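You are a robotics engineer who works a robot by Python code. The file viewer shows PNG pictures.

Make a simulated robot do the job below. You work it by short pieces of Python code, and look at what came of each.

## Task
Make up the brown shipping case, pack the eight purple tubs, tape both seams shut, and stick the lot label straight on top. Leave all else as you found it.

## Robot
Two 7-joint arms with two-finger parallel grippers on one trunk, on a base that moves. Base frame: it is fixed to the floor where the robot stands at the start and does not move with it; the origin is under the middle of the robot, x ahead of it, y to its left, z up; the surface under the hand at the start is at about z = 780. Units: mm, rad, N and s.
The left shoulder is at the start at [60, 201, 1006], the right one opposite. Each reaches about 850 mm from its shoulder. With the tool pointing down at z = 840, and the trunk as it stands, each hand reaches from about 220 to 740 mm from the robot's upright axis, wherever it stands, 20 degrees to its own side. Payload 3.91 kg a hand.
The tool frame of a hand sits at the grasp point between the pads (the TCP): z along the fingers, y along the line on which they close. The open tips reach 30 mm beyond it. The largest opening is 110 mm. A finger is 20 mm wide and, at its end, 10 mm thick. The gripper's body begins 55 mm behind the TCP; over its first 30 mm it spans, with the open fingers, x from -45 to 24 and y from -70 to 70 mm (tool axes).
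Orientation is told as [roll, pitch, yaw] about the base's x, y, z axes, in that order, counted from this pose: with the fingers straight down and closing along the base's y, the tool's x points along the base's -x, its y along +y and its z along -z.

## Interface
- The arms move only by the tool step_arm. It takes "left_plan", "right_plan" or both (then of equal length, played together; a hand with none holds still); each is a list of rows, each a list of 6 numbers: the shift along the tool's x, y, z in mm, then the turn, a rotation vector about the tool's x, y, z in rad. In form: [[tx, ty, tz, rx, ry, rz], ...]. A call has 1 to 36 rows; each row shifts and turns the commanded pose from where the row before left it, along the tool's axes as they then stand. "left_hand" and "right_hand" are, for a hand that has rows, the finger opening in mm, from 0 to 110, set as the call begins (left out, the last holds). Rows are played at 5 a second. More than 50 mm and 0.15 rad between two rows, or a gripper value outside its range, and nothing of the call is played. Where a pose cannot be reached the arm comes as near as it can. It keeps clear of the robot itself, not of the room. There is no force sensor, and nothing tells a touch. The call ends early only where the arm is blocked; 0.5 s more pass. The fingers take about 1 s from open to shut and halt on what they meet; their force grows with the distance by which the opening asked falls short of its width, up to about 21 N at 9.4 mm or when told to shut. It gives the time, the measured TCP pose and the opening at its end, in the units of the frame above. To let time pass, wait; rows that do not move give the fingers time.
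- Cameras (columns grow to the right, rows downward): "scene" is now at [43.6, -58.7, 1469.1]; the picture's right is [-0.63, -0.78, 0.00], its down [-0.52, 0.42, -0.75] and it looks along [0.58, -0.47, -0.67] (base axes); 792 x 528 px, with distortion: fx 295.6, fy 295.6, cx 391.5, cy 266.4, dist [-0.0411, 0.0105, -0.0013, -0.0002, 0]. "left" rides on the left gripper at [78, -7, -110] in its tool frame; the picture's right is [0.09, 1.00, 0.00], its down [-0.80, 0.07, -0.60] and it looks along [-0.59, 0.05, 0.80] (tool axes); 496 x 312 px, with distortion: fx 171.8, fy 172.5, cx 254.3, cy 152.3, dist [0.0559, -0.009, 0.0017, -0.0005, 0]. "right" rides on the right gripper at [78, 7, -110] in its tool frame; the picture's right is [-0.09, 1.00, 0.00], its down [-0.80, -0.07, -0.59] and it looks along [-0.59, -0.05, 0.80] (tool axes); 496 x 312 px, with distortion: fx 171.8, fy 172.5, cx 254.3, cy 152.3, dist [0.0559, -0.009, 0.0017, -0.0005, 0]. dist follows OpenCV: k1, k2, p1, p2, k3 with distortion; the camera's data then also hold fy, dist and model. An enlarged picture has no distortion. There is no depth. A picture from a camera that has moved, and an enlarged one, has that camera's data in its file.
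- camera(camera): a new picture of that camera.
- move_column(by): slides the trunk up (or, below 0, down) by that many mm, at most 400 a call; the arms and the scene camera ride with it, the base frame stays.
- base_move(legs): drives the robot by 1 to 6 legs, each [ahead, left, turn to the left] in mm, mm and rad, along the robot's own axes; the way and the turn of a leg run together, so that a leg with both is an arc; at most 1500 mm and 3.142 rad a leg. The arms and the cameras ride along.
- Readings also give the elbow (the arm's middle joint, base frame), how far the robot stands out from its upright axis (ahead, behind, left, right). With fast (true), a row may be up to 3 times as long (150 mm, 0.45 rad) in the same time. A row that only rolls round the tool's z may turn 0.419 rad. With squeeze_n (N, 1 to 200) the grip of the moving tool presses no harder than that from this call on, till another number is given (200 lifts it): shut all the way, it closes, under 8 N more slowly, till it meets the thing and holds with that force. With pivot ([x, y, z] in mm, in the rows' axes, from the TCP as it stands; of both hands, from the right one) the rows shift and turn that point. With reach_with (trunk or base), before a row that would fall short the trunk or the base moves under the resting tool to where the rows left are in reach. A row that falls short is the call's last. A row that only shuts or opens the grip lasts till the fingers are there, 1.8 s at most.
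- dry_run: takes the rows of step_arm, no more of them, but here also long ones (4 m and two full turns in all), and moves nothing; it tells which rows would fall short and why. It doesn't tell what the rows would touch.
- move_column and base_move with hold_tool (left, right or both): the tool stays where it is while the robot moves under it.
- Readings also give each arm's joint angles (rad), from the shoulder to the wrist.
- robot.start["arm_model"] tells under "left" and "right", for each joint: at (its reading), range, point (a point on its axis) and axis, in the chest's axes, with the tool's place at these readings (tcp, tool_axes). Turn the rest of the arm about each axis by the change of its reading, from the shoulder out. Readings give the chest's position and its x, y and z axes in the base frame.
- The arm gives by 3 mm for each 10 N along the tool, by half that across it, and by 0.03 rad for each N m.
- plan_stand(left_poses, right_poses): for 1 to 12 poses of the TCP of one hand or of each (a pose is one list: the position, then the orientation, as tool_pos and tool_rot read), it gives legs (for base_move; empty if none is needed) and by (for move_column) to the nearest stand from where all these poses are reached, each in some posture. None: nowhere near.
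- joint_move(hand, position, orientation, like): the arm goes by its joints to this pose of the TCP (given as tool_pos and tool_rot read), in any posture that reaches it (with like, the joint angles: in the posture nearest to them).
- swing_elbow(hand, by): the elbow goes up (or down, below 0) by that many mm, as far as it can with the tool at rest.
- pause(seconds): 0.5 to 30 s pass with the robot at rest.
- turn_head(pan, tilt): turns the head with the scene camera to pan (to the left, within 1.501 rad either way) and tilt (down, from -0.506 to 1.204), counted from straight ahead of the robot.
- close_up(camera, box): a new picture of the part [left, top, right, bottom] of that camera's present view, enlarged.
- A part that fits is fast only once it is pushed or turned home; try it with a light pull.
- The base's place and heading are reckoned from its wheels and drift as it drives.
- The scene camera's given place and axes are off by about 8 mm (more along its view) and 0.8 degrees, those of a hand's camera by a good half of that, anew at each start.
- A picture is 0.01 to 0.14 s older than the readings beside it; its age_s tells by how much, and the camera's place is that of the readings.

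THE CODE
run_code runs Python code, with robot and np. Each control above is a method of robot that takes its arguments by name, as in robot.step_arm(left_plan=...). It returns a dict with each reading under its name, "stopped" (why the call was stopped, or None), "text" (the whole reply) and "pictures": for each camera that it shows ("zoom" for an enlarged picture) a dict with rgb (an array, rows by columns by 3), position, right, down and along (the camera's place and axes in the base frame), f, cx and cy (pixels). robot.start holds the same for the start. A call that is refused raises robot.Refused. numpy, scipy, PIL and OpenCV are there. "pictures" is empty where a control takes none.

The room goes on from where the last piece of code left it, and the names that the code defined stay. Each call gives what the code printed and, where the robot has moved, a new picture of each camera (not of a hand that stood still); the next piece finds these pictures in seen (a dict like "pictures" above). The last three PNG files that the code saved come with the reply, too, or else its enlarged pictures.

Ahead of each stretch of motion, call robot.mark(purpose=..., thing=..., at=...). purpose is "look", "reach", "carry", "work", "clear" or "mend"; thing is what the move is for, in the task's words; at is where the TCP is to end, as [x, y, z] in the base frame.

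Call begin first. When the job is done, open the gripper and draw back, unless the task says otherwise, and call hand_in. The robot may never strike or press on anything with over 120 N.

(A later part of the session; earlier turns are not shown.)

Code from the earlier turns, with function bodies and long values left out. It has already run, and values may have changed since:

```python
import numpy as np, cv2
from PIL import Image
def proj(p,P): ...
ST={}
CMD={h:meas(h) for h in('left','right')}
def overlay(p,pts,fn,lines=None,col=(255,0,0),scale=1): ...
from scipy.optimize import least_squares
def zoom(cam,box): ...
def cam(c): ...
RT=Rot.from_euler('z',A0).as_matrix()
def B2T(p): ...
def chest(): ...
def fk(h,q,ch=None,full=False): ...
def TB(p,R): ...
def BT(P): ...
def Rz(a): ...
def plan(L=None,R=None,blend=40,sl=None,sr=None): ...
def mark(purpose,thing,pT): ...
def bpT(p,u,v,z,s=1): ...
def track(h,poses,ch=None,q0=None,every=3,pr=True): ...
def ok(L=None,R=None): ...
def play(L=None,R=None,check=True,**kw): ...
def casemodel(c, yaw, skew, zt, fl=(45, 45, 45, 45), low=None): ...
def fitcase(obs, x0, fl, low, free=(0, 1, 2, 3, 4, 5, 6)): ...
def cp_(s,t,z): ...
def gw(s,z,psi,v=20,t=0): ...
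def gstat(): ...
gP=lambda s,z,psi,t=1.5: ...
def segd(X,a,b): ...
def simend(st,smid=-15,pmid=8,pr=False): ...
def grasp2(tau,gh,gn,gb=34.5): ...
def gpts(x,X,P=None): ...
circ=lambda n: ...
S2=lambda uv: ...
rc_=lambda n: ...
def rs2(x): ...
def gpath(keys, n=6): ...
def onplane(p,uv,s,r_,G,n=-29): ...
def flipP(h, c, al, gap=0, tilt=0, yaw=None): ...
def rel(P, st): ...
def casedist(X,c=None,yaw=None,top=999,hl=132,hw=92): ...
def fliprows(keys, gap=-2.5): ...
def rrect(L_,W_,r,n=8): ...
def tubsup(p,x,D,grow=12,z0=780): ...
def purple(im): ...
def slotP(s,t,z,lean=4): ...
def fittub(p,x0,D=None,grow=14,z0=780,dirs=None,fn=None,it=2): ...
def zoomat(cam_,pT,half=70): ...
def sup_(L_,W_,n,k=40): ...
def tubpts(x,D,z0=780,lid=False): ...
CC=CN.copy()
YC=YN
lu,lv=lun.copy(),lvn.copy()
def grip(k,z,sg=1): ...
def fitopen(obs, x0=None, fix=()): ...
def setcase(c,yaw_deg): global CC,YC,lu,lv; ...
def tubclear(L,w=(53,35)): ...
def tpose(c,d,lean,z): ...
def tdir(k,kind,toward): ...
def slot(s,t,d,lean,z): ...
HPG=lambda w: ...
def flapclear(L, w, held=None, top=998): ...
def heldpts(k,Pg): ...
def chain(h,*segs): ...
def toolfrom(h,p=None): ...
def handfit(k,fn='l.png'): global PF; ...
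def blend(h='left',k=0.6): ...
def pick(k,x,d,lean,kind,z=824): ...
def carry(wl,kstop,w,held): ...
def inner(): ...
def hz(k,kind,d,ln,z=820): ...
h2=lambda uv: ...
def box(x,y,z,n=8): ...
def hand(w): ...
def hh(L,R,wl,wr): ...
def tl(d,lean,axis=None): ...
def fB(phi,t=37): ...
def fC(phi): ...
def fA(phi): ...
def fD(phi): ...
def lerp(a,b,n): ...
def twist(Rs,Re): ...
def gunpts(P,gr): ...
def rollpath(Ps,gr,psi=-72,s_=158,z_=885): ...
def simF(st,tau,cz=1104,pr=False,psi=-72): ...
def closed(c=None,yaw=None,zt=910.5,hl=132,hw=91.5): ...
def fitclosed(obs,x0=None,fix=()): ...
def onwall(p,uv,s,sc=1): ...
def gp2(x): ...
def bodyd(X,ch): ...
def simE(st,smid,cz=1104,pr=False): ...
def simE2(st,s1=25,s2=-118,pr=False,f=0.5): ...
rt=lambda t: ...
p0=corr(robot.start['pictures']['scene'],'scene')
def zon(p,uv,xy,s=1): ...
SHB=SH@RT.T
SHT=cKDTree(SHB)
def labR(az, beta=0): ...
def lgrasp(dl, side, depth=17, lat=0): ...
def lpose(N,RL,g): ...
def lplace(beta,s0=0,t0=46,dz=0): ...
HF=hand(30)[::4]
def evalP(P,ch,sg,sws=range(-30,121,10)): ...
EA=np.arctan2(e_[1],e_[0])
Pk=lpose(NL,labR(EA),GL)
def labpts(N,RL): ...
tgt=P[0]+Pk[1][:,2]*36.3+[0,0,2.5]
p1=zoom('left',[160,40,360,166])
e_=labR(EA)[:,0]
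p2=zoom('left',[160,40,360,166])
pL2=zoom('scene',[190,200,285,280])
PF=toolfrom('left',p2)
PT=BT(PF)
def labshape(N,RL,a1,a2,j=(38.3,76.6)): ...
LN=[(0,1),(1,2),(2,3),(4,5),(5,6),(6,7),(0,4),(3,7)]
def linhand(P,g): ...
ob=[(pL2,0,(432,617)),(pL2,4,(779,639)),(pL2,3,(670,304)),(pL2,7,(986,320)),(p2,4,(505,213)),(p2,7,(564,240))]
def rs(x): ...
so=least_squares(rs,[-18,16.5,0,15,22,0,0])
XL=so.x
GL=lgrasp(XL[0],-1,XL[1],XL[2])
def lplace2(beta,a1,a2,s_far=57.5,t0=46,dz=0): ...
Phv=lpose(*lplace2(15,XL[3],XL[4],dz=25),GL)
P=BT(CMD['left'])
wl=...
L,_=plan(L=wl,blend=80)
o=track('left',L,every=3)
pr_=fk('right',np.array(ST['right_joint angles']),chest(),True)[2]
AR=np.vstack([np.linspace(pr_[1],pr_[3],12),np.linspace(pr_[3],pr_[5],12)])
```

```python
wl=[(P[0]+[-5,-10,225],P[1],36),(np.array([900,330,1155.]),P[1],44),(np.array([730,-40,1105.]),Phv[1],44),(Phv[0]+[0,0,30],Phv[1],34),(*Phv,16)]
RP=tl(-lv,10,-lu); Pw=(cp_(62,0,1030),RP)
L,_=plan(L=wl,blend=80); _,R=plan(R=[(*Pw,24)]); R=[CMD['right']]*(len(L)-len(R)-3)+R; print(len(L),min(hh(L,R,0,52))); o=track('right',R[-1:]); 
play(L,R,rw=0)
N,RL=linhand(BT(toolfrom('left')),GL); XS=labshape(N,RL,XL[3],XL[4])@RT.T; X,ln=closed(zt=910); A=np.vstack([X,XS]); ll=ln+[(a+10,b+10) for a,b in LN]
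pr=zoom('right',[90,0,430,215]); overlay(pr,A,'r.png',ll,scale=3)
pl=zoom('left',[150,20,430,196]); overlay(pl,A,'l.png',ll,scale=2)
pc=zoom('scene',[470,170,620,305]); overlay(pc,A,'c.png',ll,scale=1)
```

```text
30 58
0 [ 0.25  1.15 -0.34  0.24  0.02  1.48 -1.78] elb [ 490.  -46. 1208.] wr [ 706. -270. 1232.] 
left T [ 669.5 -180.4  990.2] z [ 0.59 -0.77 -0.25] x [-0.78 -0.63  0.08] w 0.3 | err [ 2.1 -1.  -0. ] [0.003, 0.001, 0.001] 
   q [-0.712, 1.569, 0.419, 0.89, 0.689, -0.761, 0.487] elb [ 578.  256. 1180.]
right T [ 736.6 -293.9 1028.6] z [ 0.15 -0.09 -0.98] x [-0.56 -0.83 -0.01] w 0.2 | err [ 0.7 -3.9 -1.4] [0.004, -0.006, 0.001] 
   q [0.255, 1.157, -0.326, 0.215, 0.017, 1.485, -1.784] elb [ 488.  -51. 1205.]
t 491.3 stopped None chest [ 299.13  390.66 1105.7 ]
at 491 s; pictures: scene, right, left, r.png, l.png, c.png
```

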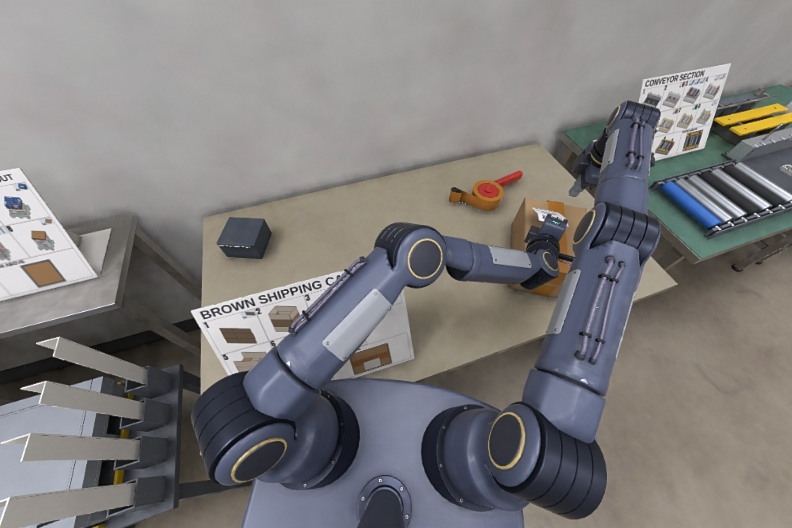

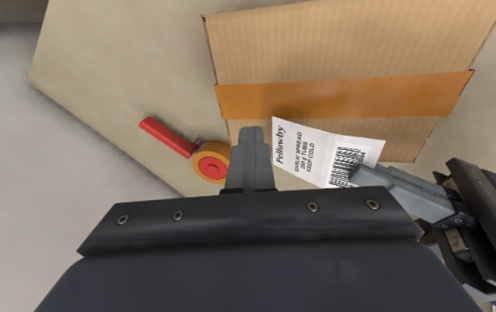

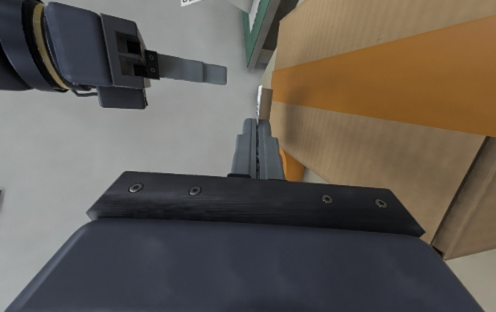

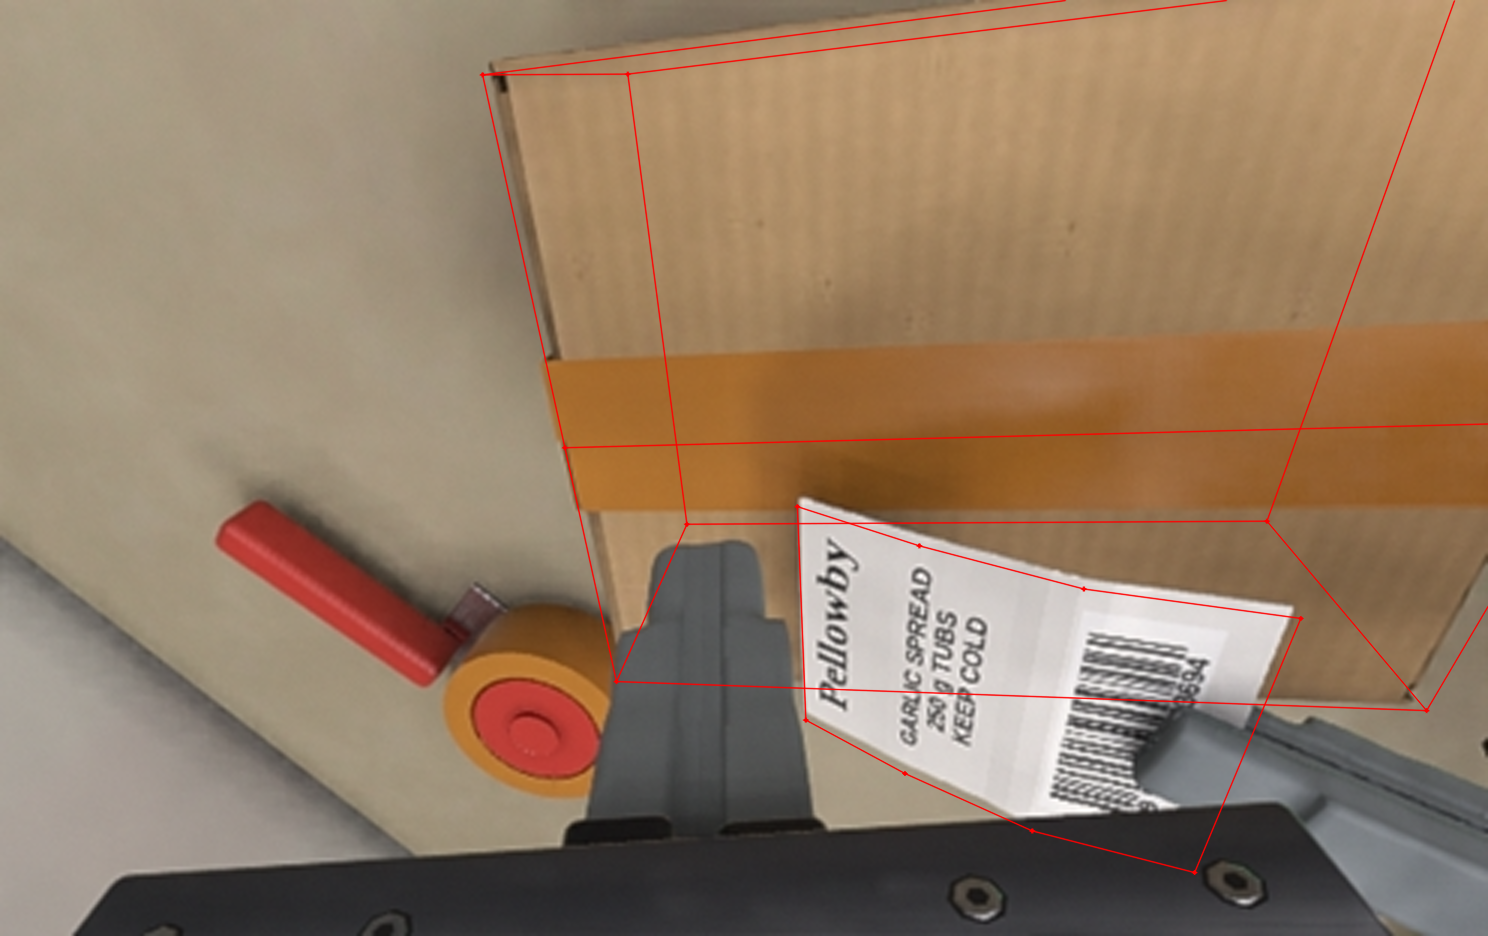

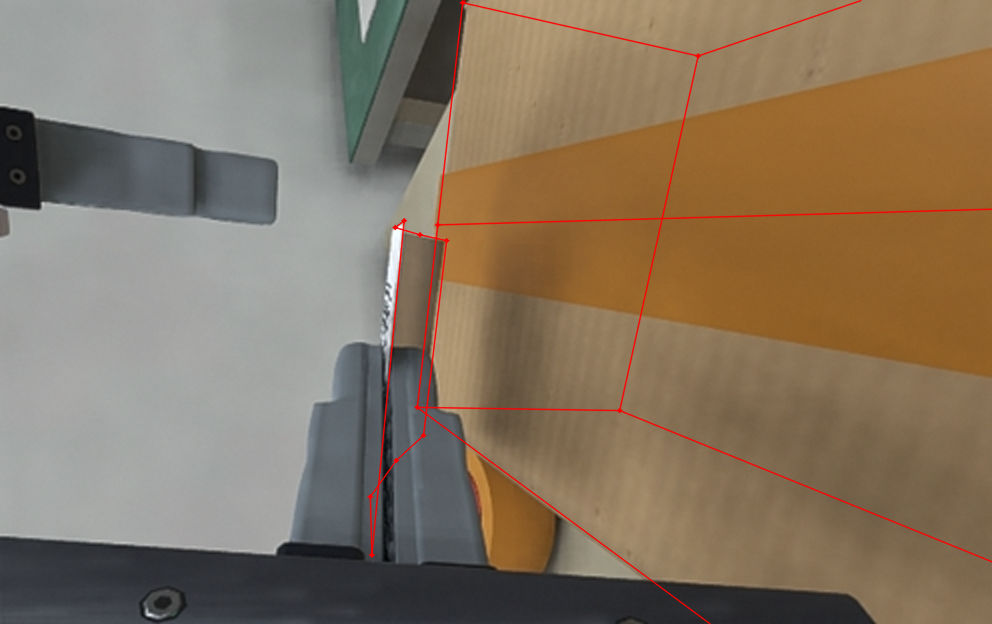

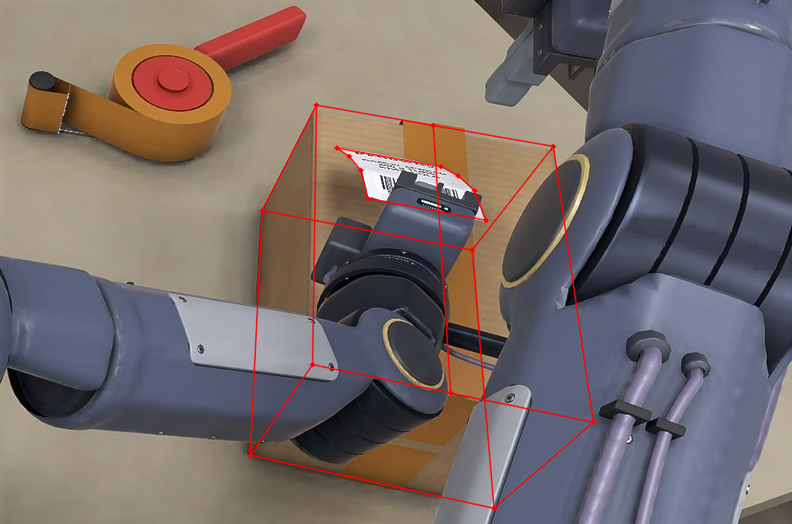

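```python
blend('left',0.8); T0=44.5
def lp(k,dz=0):
    b=15+9*k; A1=29.7+(15-29.7)*k; A2=35+(3-35)*k; return lpose(*lplace2(b,A1-b,A2-b,t0=T0,dz=dz),GL)
wl=[(*lp(0,6),9),(*lp(0,0),4)]+[(*lp(k),9) for k in(.25,.5,.75,1)]
L,_=plan(L=wl,blend=2); print(len(L),[round(casedist(B2T(P_[0]+hand(0)@P_[1].T),top=911),1) for P_ in L]); o=track('left',L,every=4)
mark('carry','lot label',wl[-1][0]); play(L)
N,RL=linhand(BT(toolfrom('left')),GL); XS=labshape(N,RL,-9,-21)@RT.T; A=np.vstack([X,XS])
pr=zoom('right',[150,20,430,196]); overlay(pr,A,'r.png',ll,scale=3)
pl=zoom('left',[170,40,370,166]); overlay(pl,XS,'l.png',None,scale=2)
```

```text
10 [np.float64(27.7), np.float64(19.5), np.float64(14.8), np.float64(10.8), np.float64(9.0), np.float64(7.2), np.float64(5.4), np.float64(3.3), np.float64(1.2), np.float64(0.0)]
0 [-0.71  1.59  0.41  0.88  0.67 -0.76  0.51] elb [ 581.  252. 1175.] wr [ 546.  -23. 1033.] 
4 [-0.71  1.62  0.42  0.87  0.67 -0.76  0.52] elb [ 581.  250. 1165.] wr [ 544.  -23. 1018.] 
8 [-0.7   1.62  0.45  0.87  0.8  -0.72  0.42] elb [ 584.  251. 1164.] wr [ 546.  -24. 1022.] 
9 [-0.7   1.62  0.46  0.86  0.83 -0.71  0.39] elb [ 585.  252. 1163.] wr [ 547.  -25. 1023.] 
left T [ 657.8 -175.7  942. ] z [ 0.55 -0.74 -0.39] x [-0.76 -0.63  0.12] w 0.3 | err [-2.2  0.5 -1.8] [-0.001, -0.002, -0.001] 
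   q [-0.696, 1.618, 0.454, 0.869, 0.824, -0.712, 0.401] elb [ 581.  252. 1164.]
t 493.8 stopped None chest [ 299.13  390.66 1105.7 ]
at 494 s; pictures: scene, left, r.png, l.png
```

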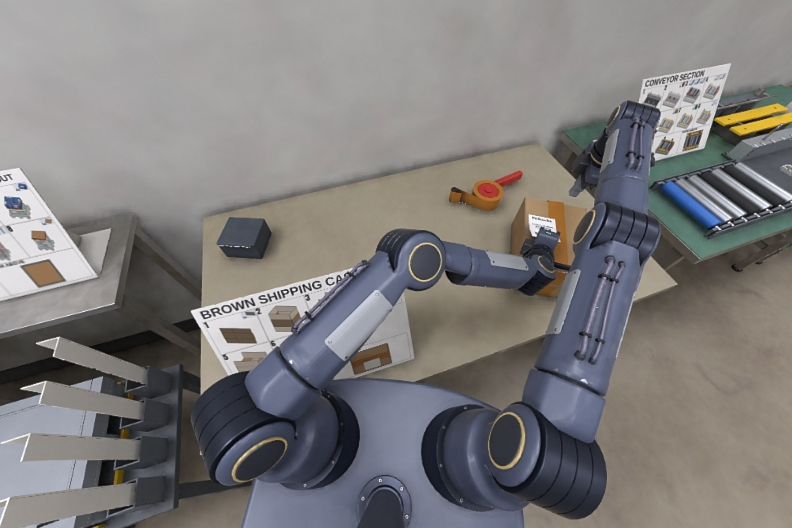

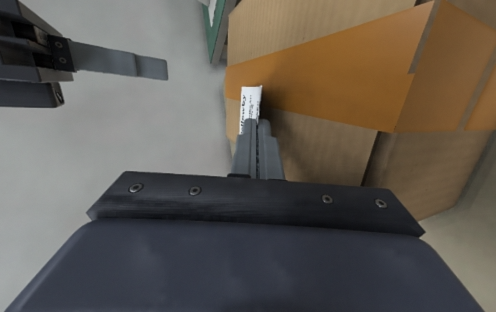

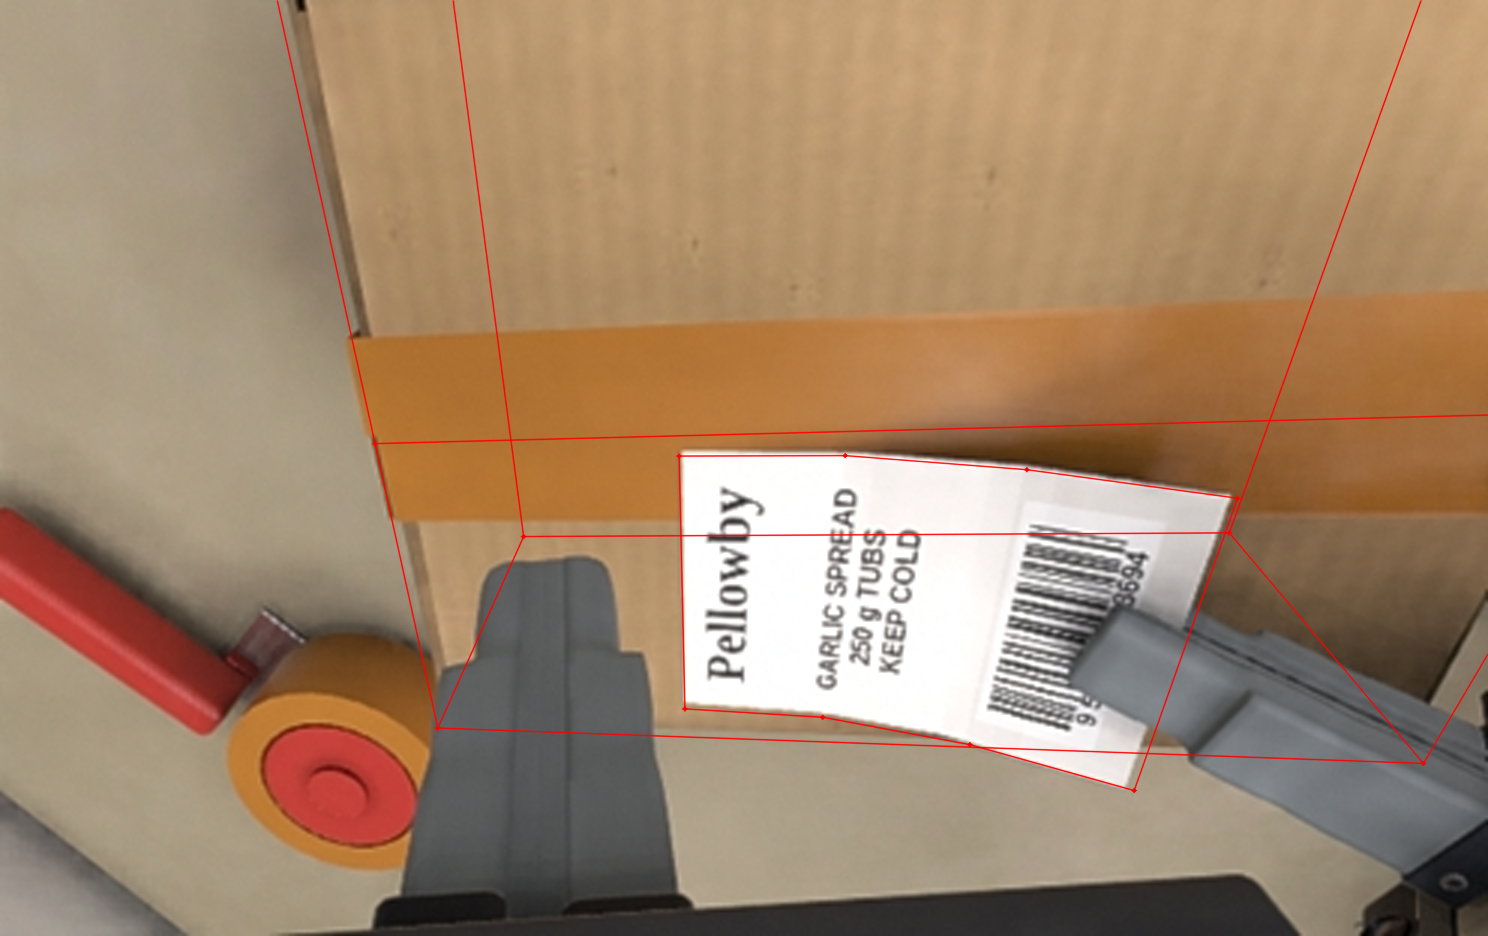

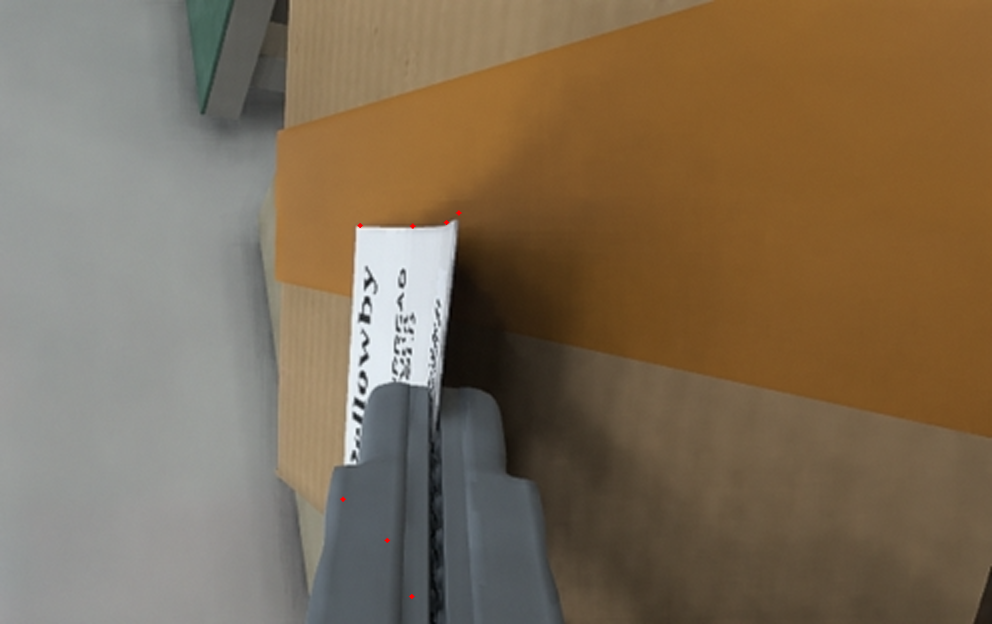

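```python
def rtip(s,z,t=45): return cp_(s,t,z+1.7)-RP[:,2]*30,RP
blend('right',0.6)
_,R=plan(R=[(*rtip(42,945,42),28),(*rtip(40,917),14),(*rtip(40,908.5),3)],blend=10); print(hh([CMD['left']],R,0,0)); track('right',R,every=4)
mark('work','lot label',BT(R[-1])[0]); play(None,R+R[-1:])
pl=zoom('left',[150,20,400,177]); Image.fromarray(pl['rgb']).resize((992,624),Image.BICUBIC).save('l.png')
```

```text
[90, 71, 58, 54, 43, 40, 38, 35]
0 [ 0.19  1.06 -0.34  0.51  0.    1.31 -1.76] elb [ 486.  -36. 1241.] wr [ 708. -254. 1212.] 
4 [ 0.13  1.03 -0.35  0.81 -0.01  1.05 -1.71] elb [ 489.  -23. 1256.] wr [ 709. -218. 1150.] 
7 [ 0.14  1.04 -0.35  0.81 -0.01  1.03 -1.71] elb [ 491.  -24. 1252.] wr [ 709. -218. 1142.] 
right T [ 739.9 -239.1  940.6] z [ 0.15 -0.09 -0.98] x [-0.56 -0.83 -0.01] w 0.2 | err [ 1.4 -1.6  0.9] [0.003, -0.008, 0.001] 
   q [0.141, 1.033, -0.337, 0.808, -0.016, 1.038, -1.712] elb [ 486.  -24. 1254.]
t 495.6 stopped None chest [ 298.17  391.12 1104.7 ]
at 496 s; pictures: scene, right, l.png
```

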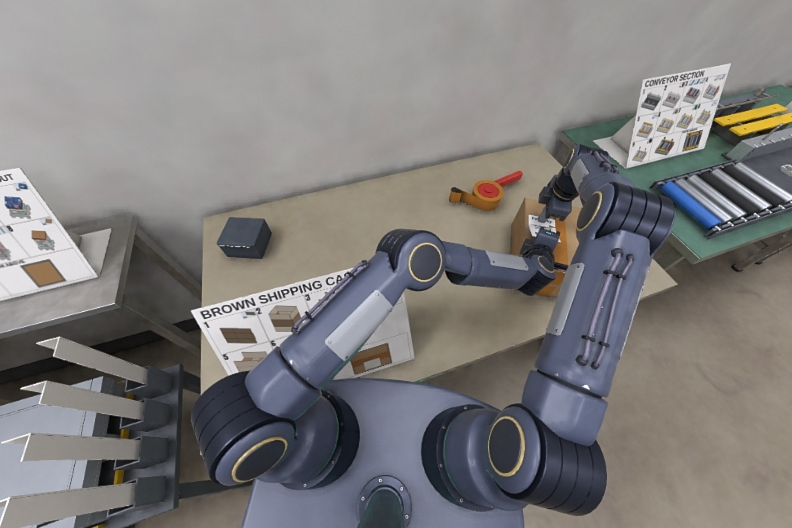

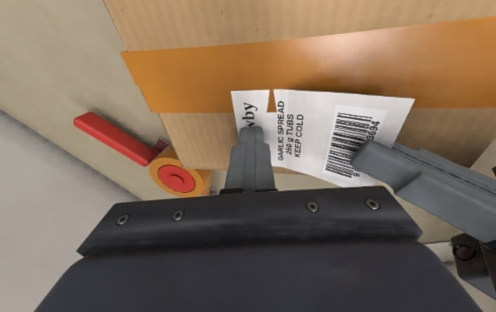

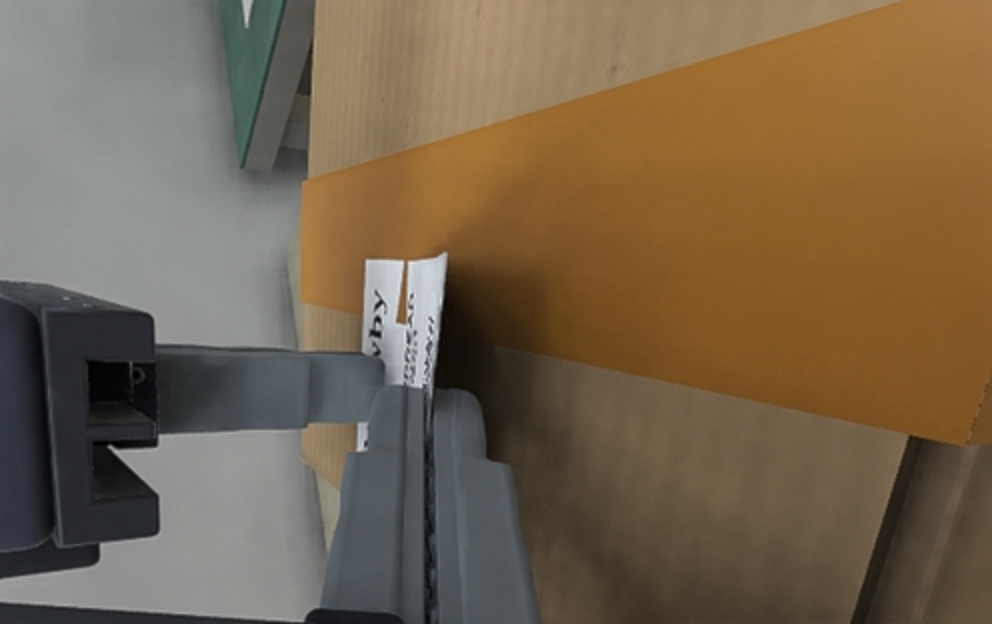

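```python
P=BT(CMD['left']); zt=P[1][:,2]
L,_=plan(L=[(P[0]-zt*26,P[1],9),(P[0]-zt*150+[0,0,15],P[1],36)],blend=10); o=track('left',L,every=3); print([round(min(segd(SHB,x[1][1],x[1][3])-60,segd(SHB,x[1][3],x[1][5])-50)) for x in o])
mark('clear','lot label',BT(L[-1])[0]); play([CMD['left']],lw=10,quiet=True); play(L)
pr=zoom('right',[150,20,430,196]); Image.fromarray(pr['rgb']).resize((992,624),Image.BICUBIC).save('r.png')
pl=zoom('left',[170,30,370,156]); Image.fromarray(pl['rgb']).resize((992,624),Image.BICUBIC).save('l.png')
```

```text
0 [-0.69  1.6   0.46  0.91  0.82 -0.73  0.42] elb [ 587.  255. 1170.] wr [ 542.  -19. 1026.] 
3 [-0.68  1.47  0.47  1.16  0.78 -0.84  0.52] elb [ 595.  271. 1209.] wr [ 517.   16. 1048.] 
6 [-0.69  1.25  0.52  1.55  0.82 -1.04  0.62] elb [ 596.  306. 1274.] wr [ 464.   86. 1096.] 
[102, 105, 108, 121, 136, 151, 167]
left T [ 573.9  -65.1 1015.4] z [ 0.55 -0.74 -0.39] x [-0.76 -0.63  0.12] w 10.5 | err [-3.3  0.2 -1.5] [0.001, 0.0, -0.001] 
   q [-0.684, 1.257, 0.538, 1.55, 0.808, -1.051, 0.618] elb [ 594.  306. 1271.]
t 498.4 stopped None chest [ 297.95  391.58 1104.5 ]
at 498 s; pictures: scene, left, r.png, l.png
```

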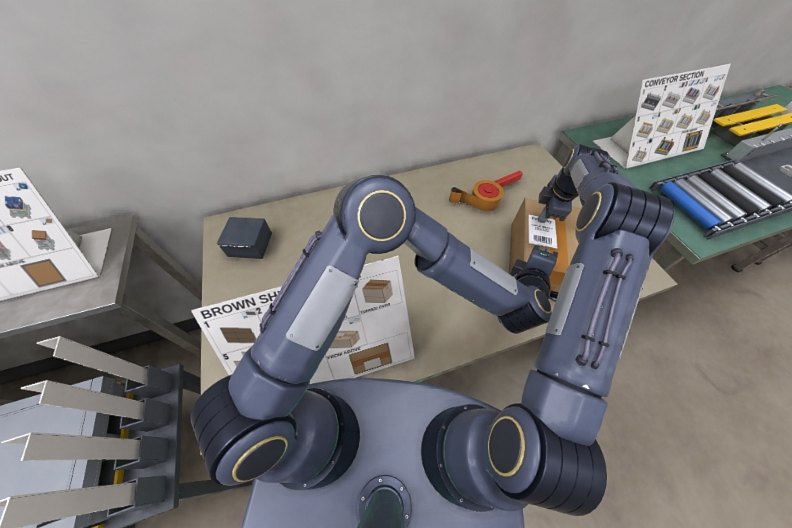

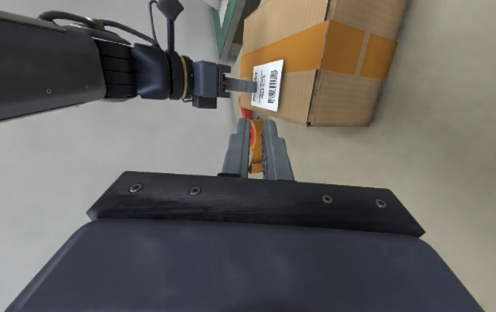

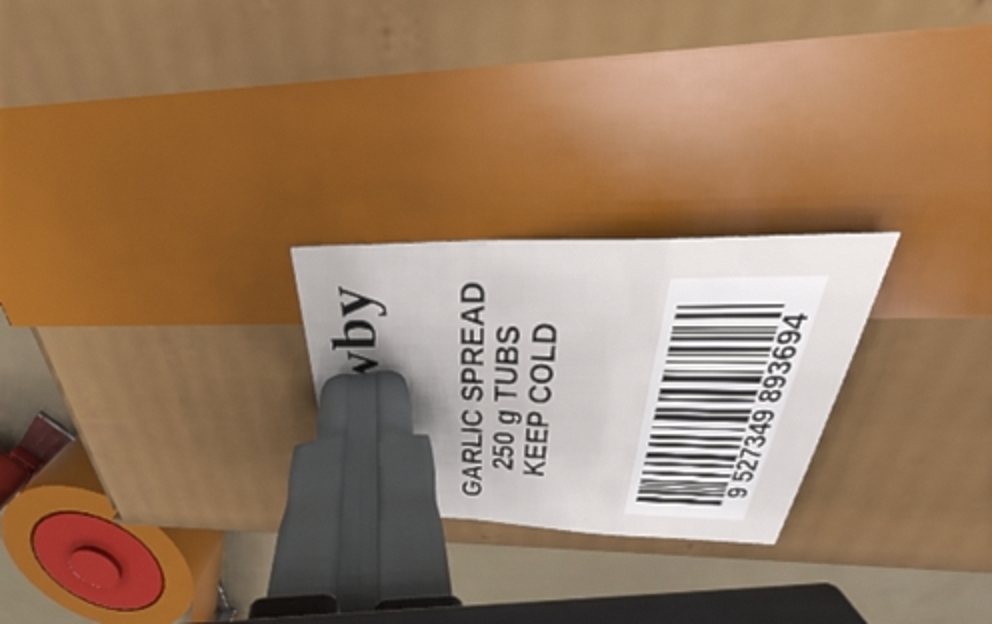

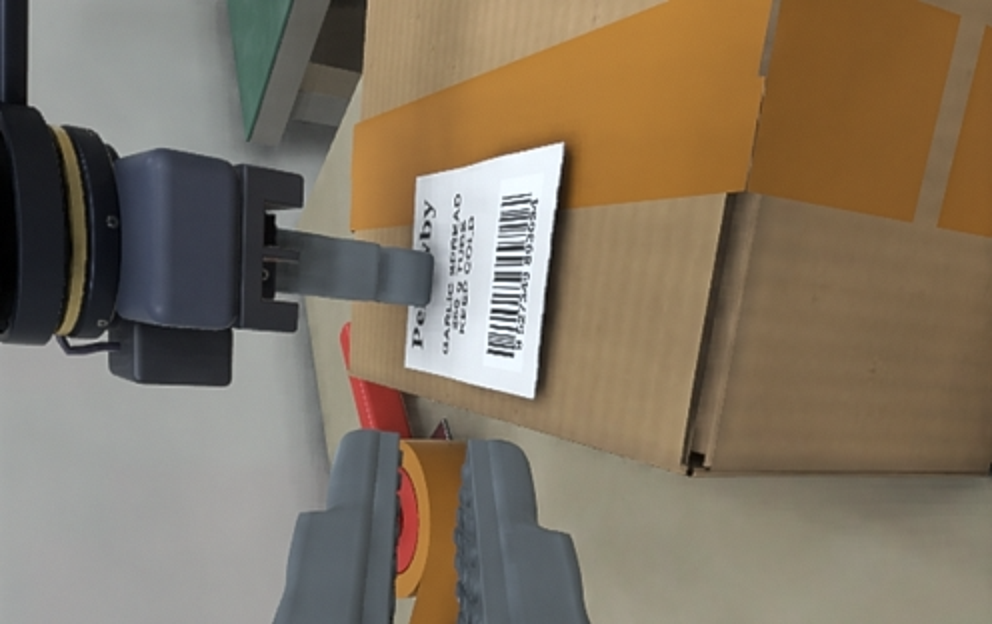

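```python
z0=toolfrom('right')[0][2]
_,R=plan(R=[(*rtip(40,905),2)]); mark('work','lot label',BT(R[-1])[0]); play(None,R+R[-1:],quiet=True); print('went down by',round(z0-toolfrom('right')[0][2],1),'of 3.5')
pr=zoom('right',[150,20,430,196]); Image.fromarray(pr['rgb']).resize((992,624),Image.BICUBIC).save('r0.png')
_,R=plan(R=[(*rtip(38,917),7),(*rtip(2,917),20),(*rtip(0,905),5)],blend=5); play(None,R+R[-1:]*2); print(toolfrom('right')[0][2]-z0)
pr=zoom('right',[150,20,430,196]); Image.fromarray(pr['rgb']).resize((992,624),Image.BICUBIC).save('r.png')
pl=zoom('left',[210,45,330,121]); Image.fromarray(pl['rgb']).resize((992,624),Image.BICUBIC).save('l.png')
```

```text
went down by 0.2 of 3.5
right T [ 706.4 -215.6  941.1] z [ 0.15 -0.09 -0.98] x [-0.56 -0.83 -0.01] w 0.2 | err [ 1.1 -0.4  4.9] [0.003, -0.006, -0.001] 
   q [0.093, 0.911, -0.377, 1.073, -0.005, 0.904, -1.726] elb [ 469.   -5. 1294.]
t 500.8 stopped None chest [ 296.66  392.47 1104.2 ]
1.9253398489755682
at 501 s; pictures: scene, right, r0.png, r.png, l.png
```

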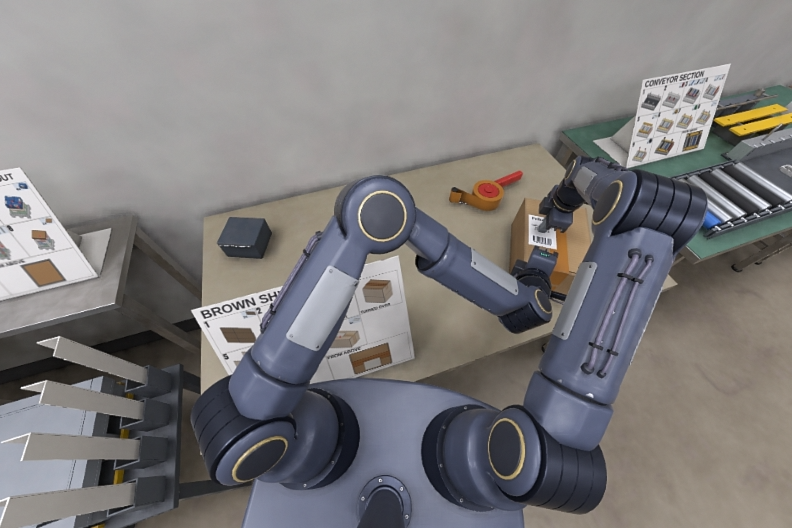

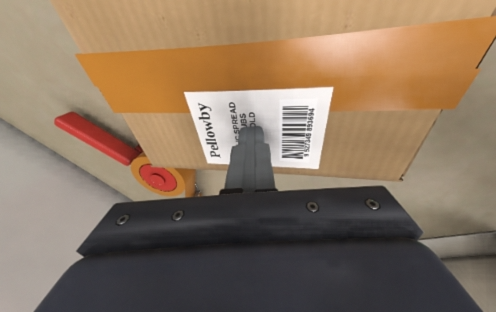

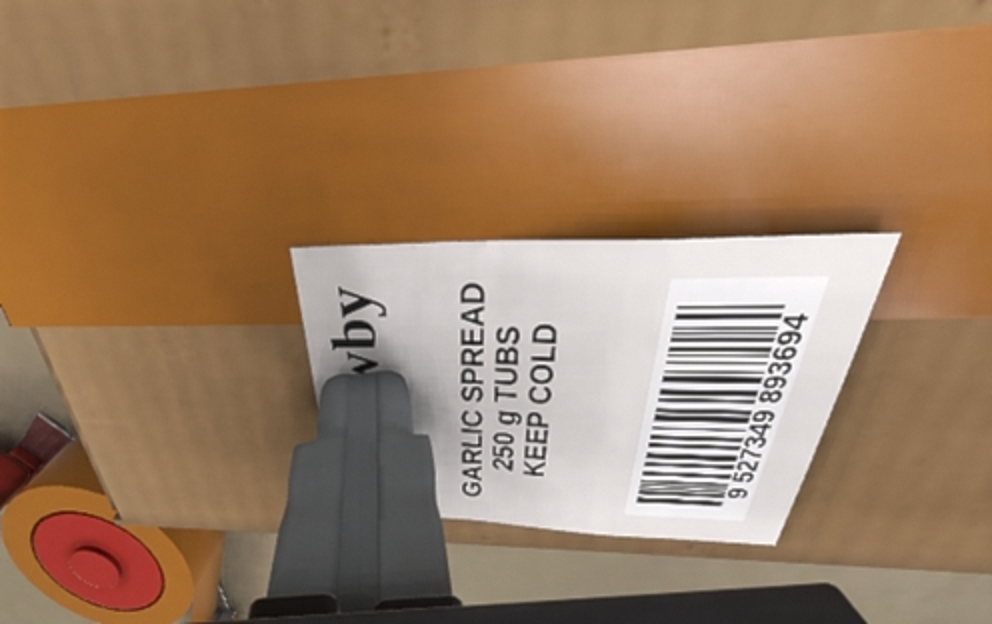

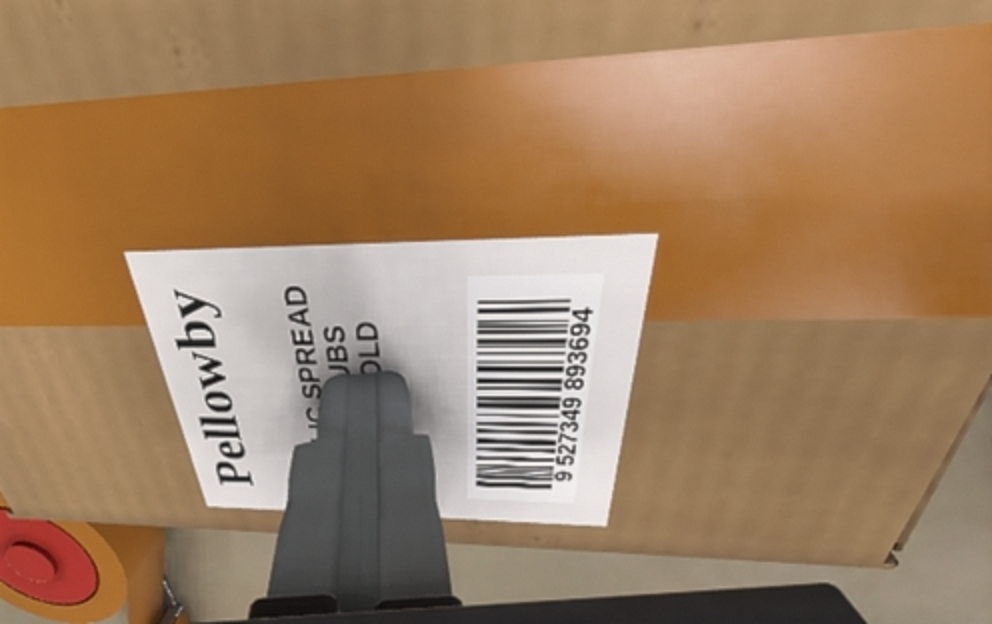

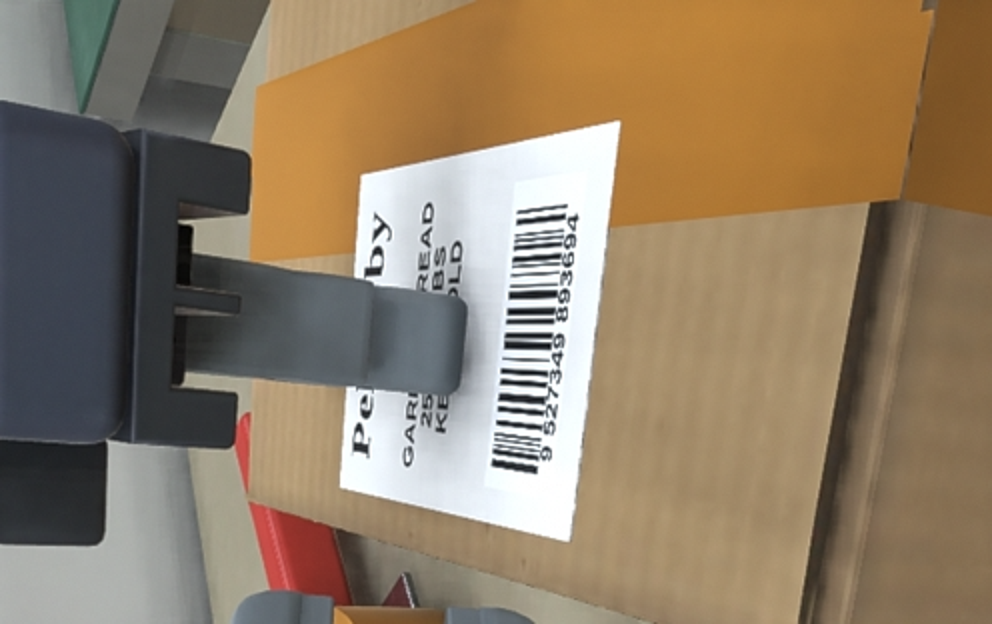

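```python
pl0=zoom('left',[210,45,330,121])
_,R=plan(R=[(*rtip(-2,917),7),(*rtip(-33,917),20),(*rtip(-35,905.5),5)],blend=5)
R2=[TB(*rtip(s,z)) for s,z in((-35,905.5),(-35,905.5),(-39,907.5),(-45,908),(-51,908))]
print(hh([CMD['left']],R+R2,10,0)); play(None,R+R2)
pl=zoom('left',[210,45,330,121]); Image.fromarray(np.hstack([pl0['rgb'],pl['rgb']])).resize((1488,468),Image.BICUBIC).save('l.png')
```

```text
[86, 81, 64, 56, 54, 53, 53, 53, 49, 43, 38]
right T [ 666.8 -188.3  942.4] z [ 0.16 -0.1  -0.98] x [-0.56 -0.83 -0.  ] w 0.2 | err [ 3.7 -1.6  3.2] [-0.003, -0.013, 0.001] 
   q [0.058, 0.771, -0.389, 1.346, -0.038, 0.761, -1.723] elb [ 445.    4. 1326.]
t 503.5 stopped None chest [ 298.4   389.94 1104.3 ]
at 503 s; pictures: scene, right, l.png
```

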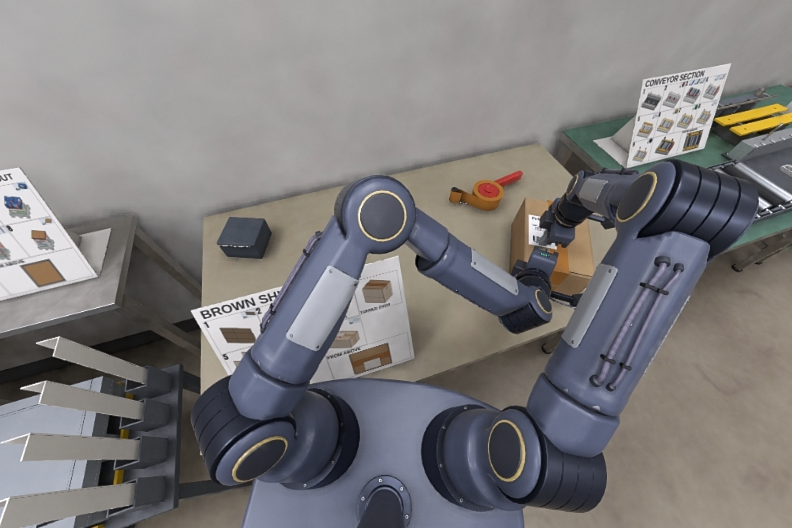

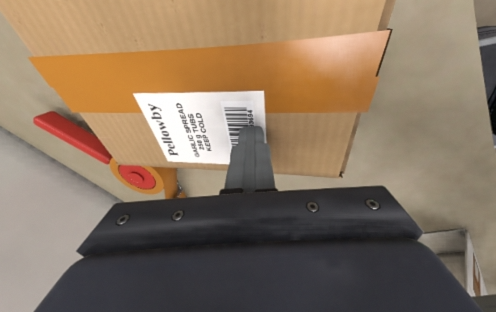

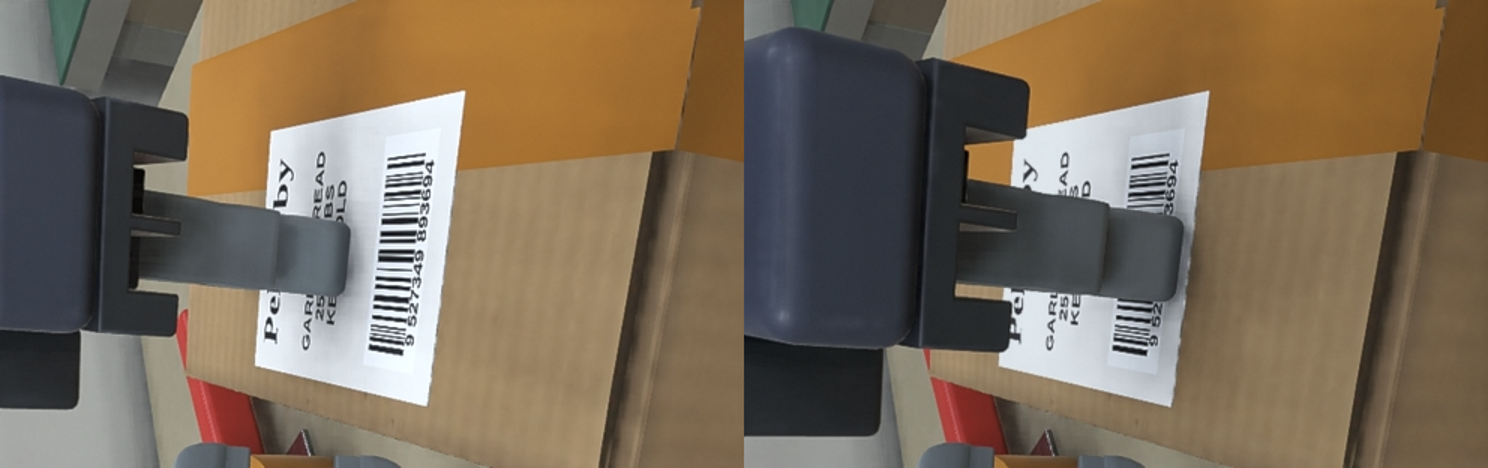

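```python
Pq=BT(CMD['right']); P=BT(CMD['left'])
L,R=plan(L=[(P[0]+[-45,95,85],P[1],20)],R=[(Pq[0]+[0,0,30]+lu*3,RP,18),(cp_(-20,-40,1030),RP,40),(cp_(-50,-165,1060),RP,42)],blend=20)
o=track('left',L,every=4); print(hh(L,R,60,60),[round(SHT.query(P_[0]+HF@P_[1].T)[0].min()) for P_ in L],[round(bodyd(P_[0]+HF@P_[1].T,chest())) for P_ in L][-1])
mark('clear','brown shipping case',BT(R[-1])[0]); play(L,R,lw=60,rw=60)
pc=zoom('scene',[480,190,630,305]); Image.fromarray(pc['rgb']).resize((1584,1048),Image.BICUBIC).save('c.png')
```

```text
0 [-0.68  1.21  0.55  1.61  0.83 -1.07  0.62] elb [ 599.  313. 1283.] wr [ 458.   98. 1107.] 
4 [-0.68  1.05  0.61  1.79  0.92 -1.14  0.63] elb [ 596.  348. 1325.] wr [ 436.  145. 1149.] 
7 [-0.68  0.93  0.67  1.91  1.01 -1.18  0.63] elb [ 589.  378. 1353.] wr [ 419.  181. 1181.] 
[40, 63, 103, 145, 185, 221, 260, 299] [212, 210, 207, 207, 207, 206, 206, 207] 135
left T [ 530.7   30.2 1100.9] z [ 0.55 -0.74 -0.39] x [-0.76 -0.63  0.12] w 60.2 | err [-1.5  0.6 -1. ] [0.003, 0.0, -0.002] 
   q [-0.689, 0.927, 0.663, 1.908, 1.014, -1.18, 0.628] elb [ 587.  382. 1357.]
right T [ 551.6 -365.4 1059.8] z [ 0.15 -0.09 -0.98] x [-0.56 -0.83 -0.  ] w 59.7 | err [ 0.7 -1.  -0.2] [0.002, -0.006, 0.004] 
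   q [0.45, 0.759, -0.349, 0.735, 0.065, 1.3, -2.114] elb [ 381.  -63. 1302.]
t 505.7 stopped None chest [ 297.06  391.02 1104.  ]
at 506 s; pictures: scene, right, left, c.png
```

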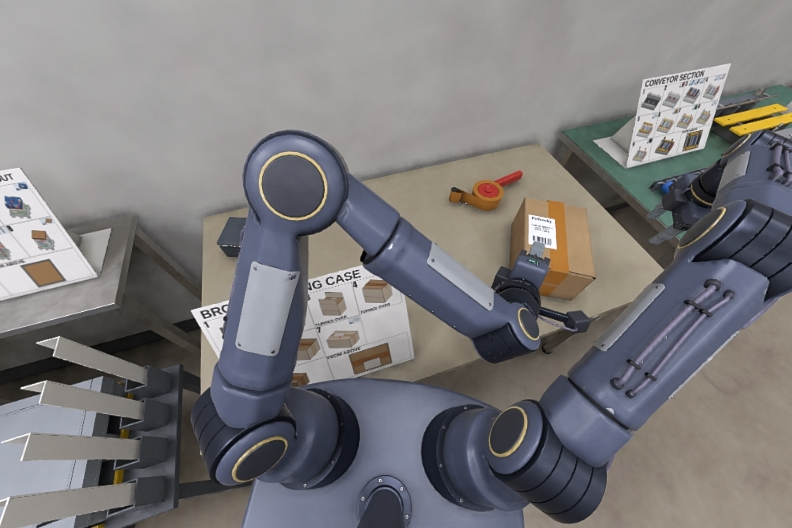

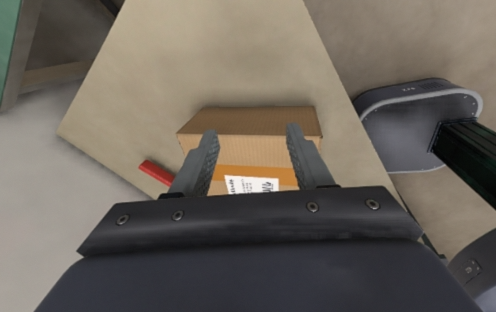

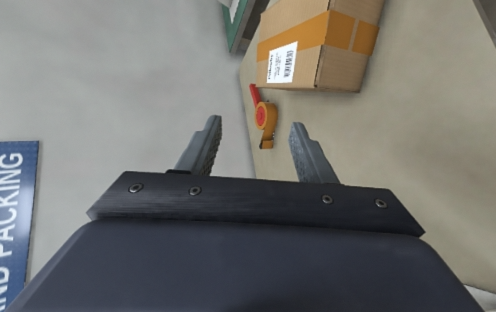

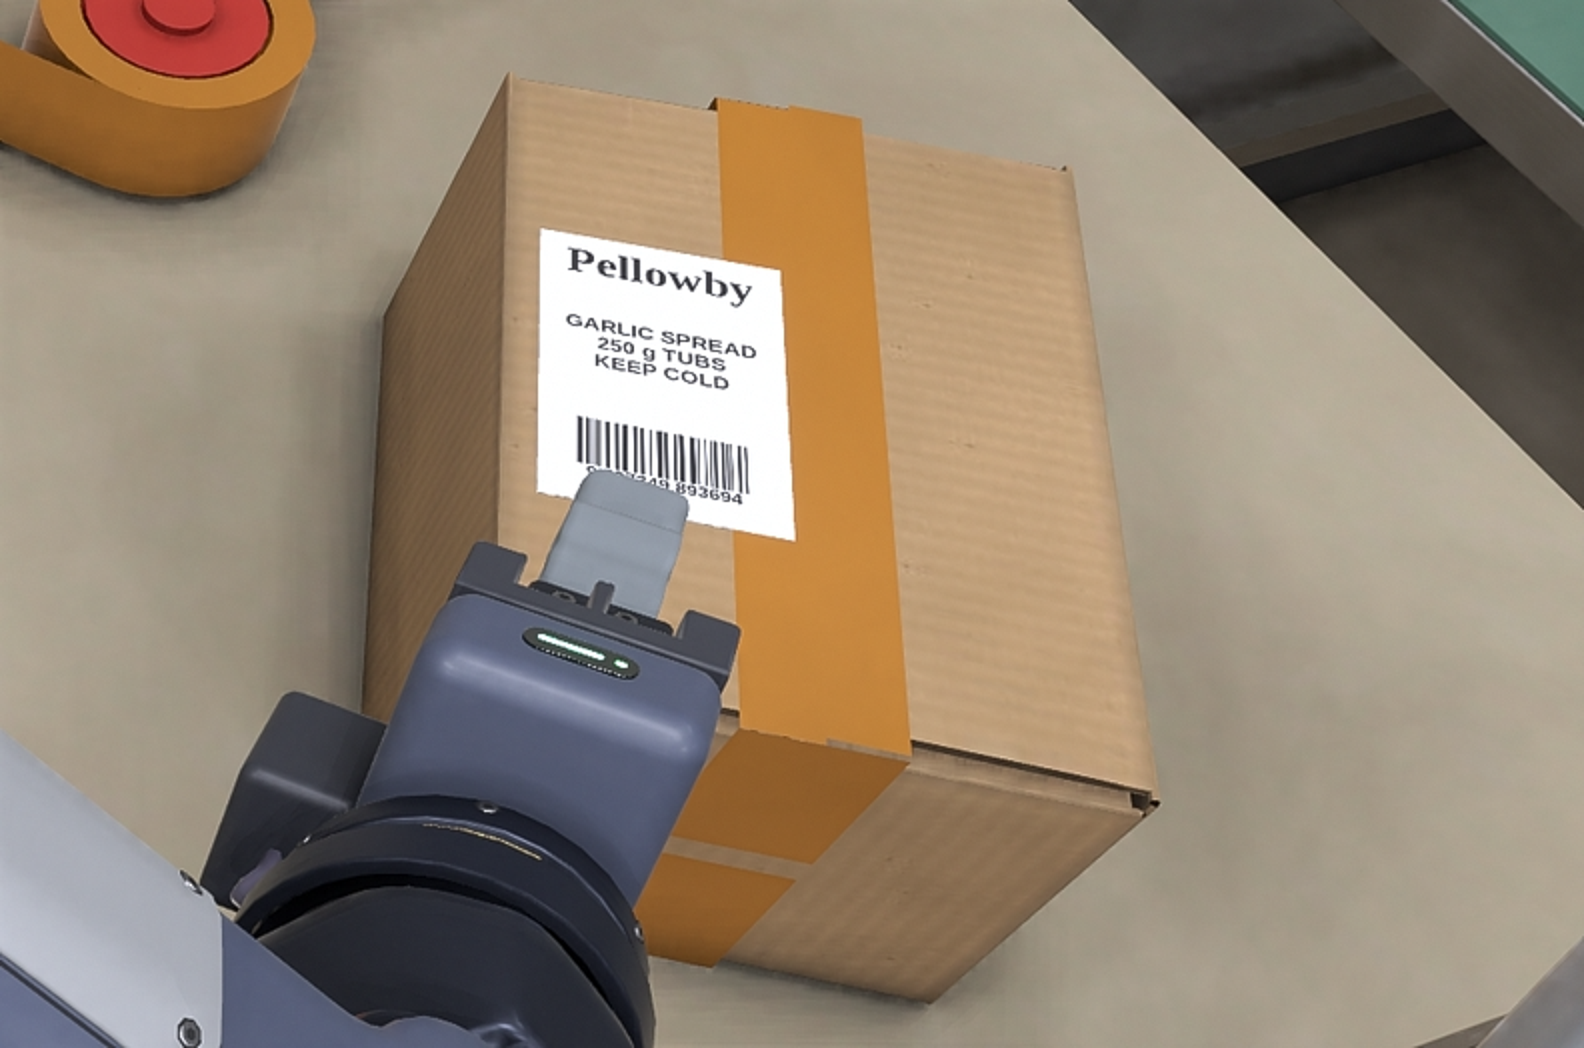

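```python
f=lambda uv:((bpT(pc,*uv,911,2)-np.r_[CC,0])@Rz(YC))[:2]
C=np.array([f(uv) for uv in[(541,229),(781,270),(795,541),(537,492)]]); T_=np.array([f(uv) for uv in[(862,119),(910,753),(717,99),(740,728)]])
an=lambda d:np.degrees(np.arctan2(d[1],d[0])); print(C.round(1),'label',round(an(C[0]+C[1]-C[2]-C[3]),1),'tape',round(an(T_[0]+T_[2]-T_[1]-T_[3]),1))
pg_=zoom('scene',[430,135,560,222]); Image.fromarray(pg_['rgb']).save('g.png')
ps=cam('scene'); print('now  hub-corner',(bpT(ps,488.5,188.5,836)-bpT(ps,541,144.5,780))[:2].round(),'handle',an(bpT(ps,520,173,823)-bpT(ps,501,181.5,823)).round())
print('start hub-corner',(bpT(p0,333.5,237.5,836)-bpT(p0,403,201,780))[:2].round(),'handle',an(bpT(p0,372.5,222.5,823)-bpT(p0,346,231.5,823)).round())
pl=zoom('left',[235,0,395,101]); Image.fromarray(np.rot90(pl['rgb'],-1)).resize((624,992),Image.BICUBIC).save('l.png')
```

```text
[[ 52.5  82.2]
 [ 53.8   5.8]
 [-60.8   6.5]
 [-61.5  82.9]] label -0.4 tape -0.4
now  hub-corner [-224.  410.] handle -79.0
start hub-corner [-241.  403.] handle -81.0
at 506 s; pictures: g.png, l.png
```

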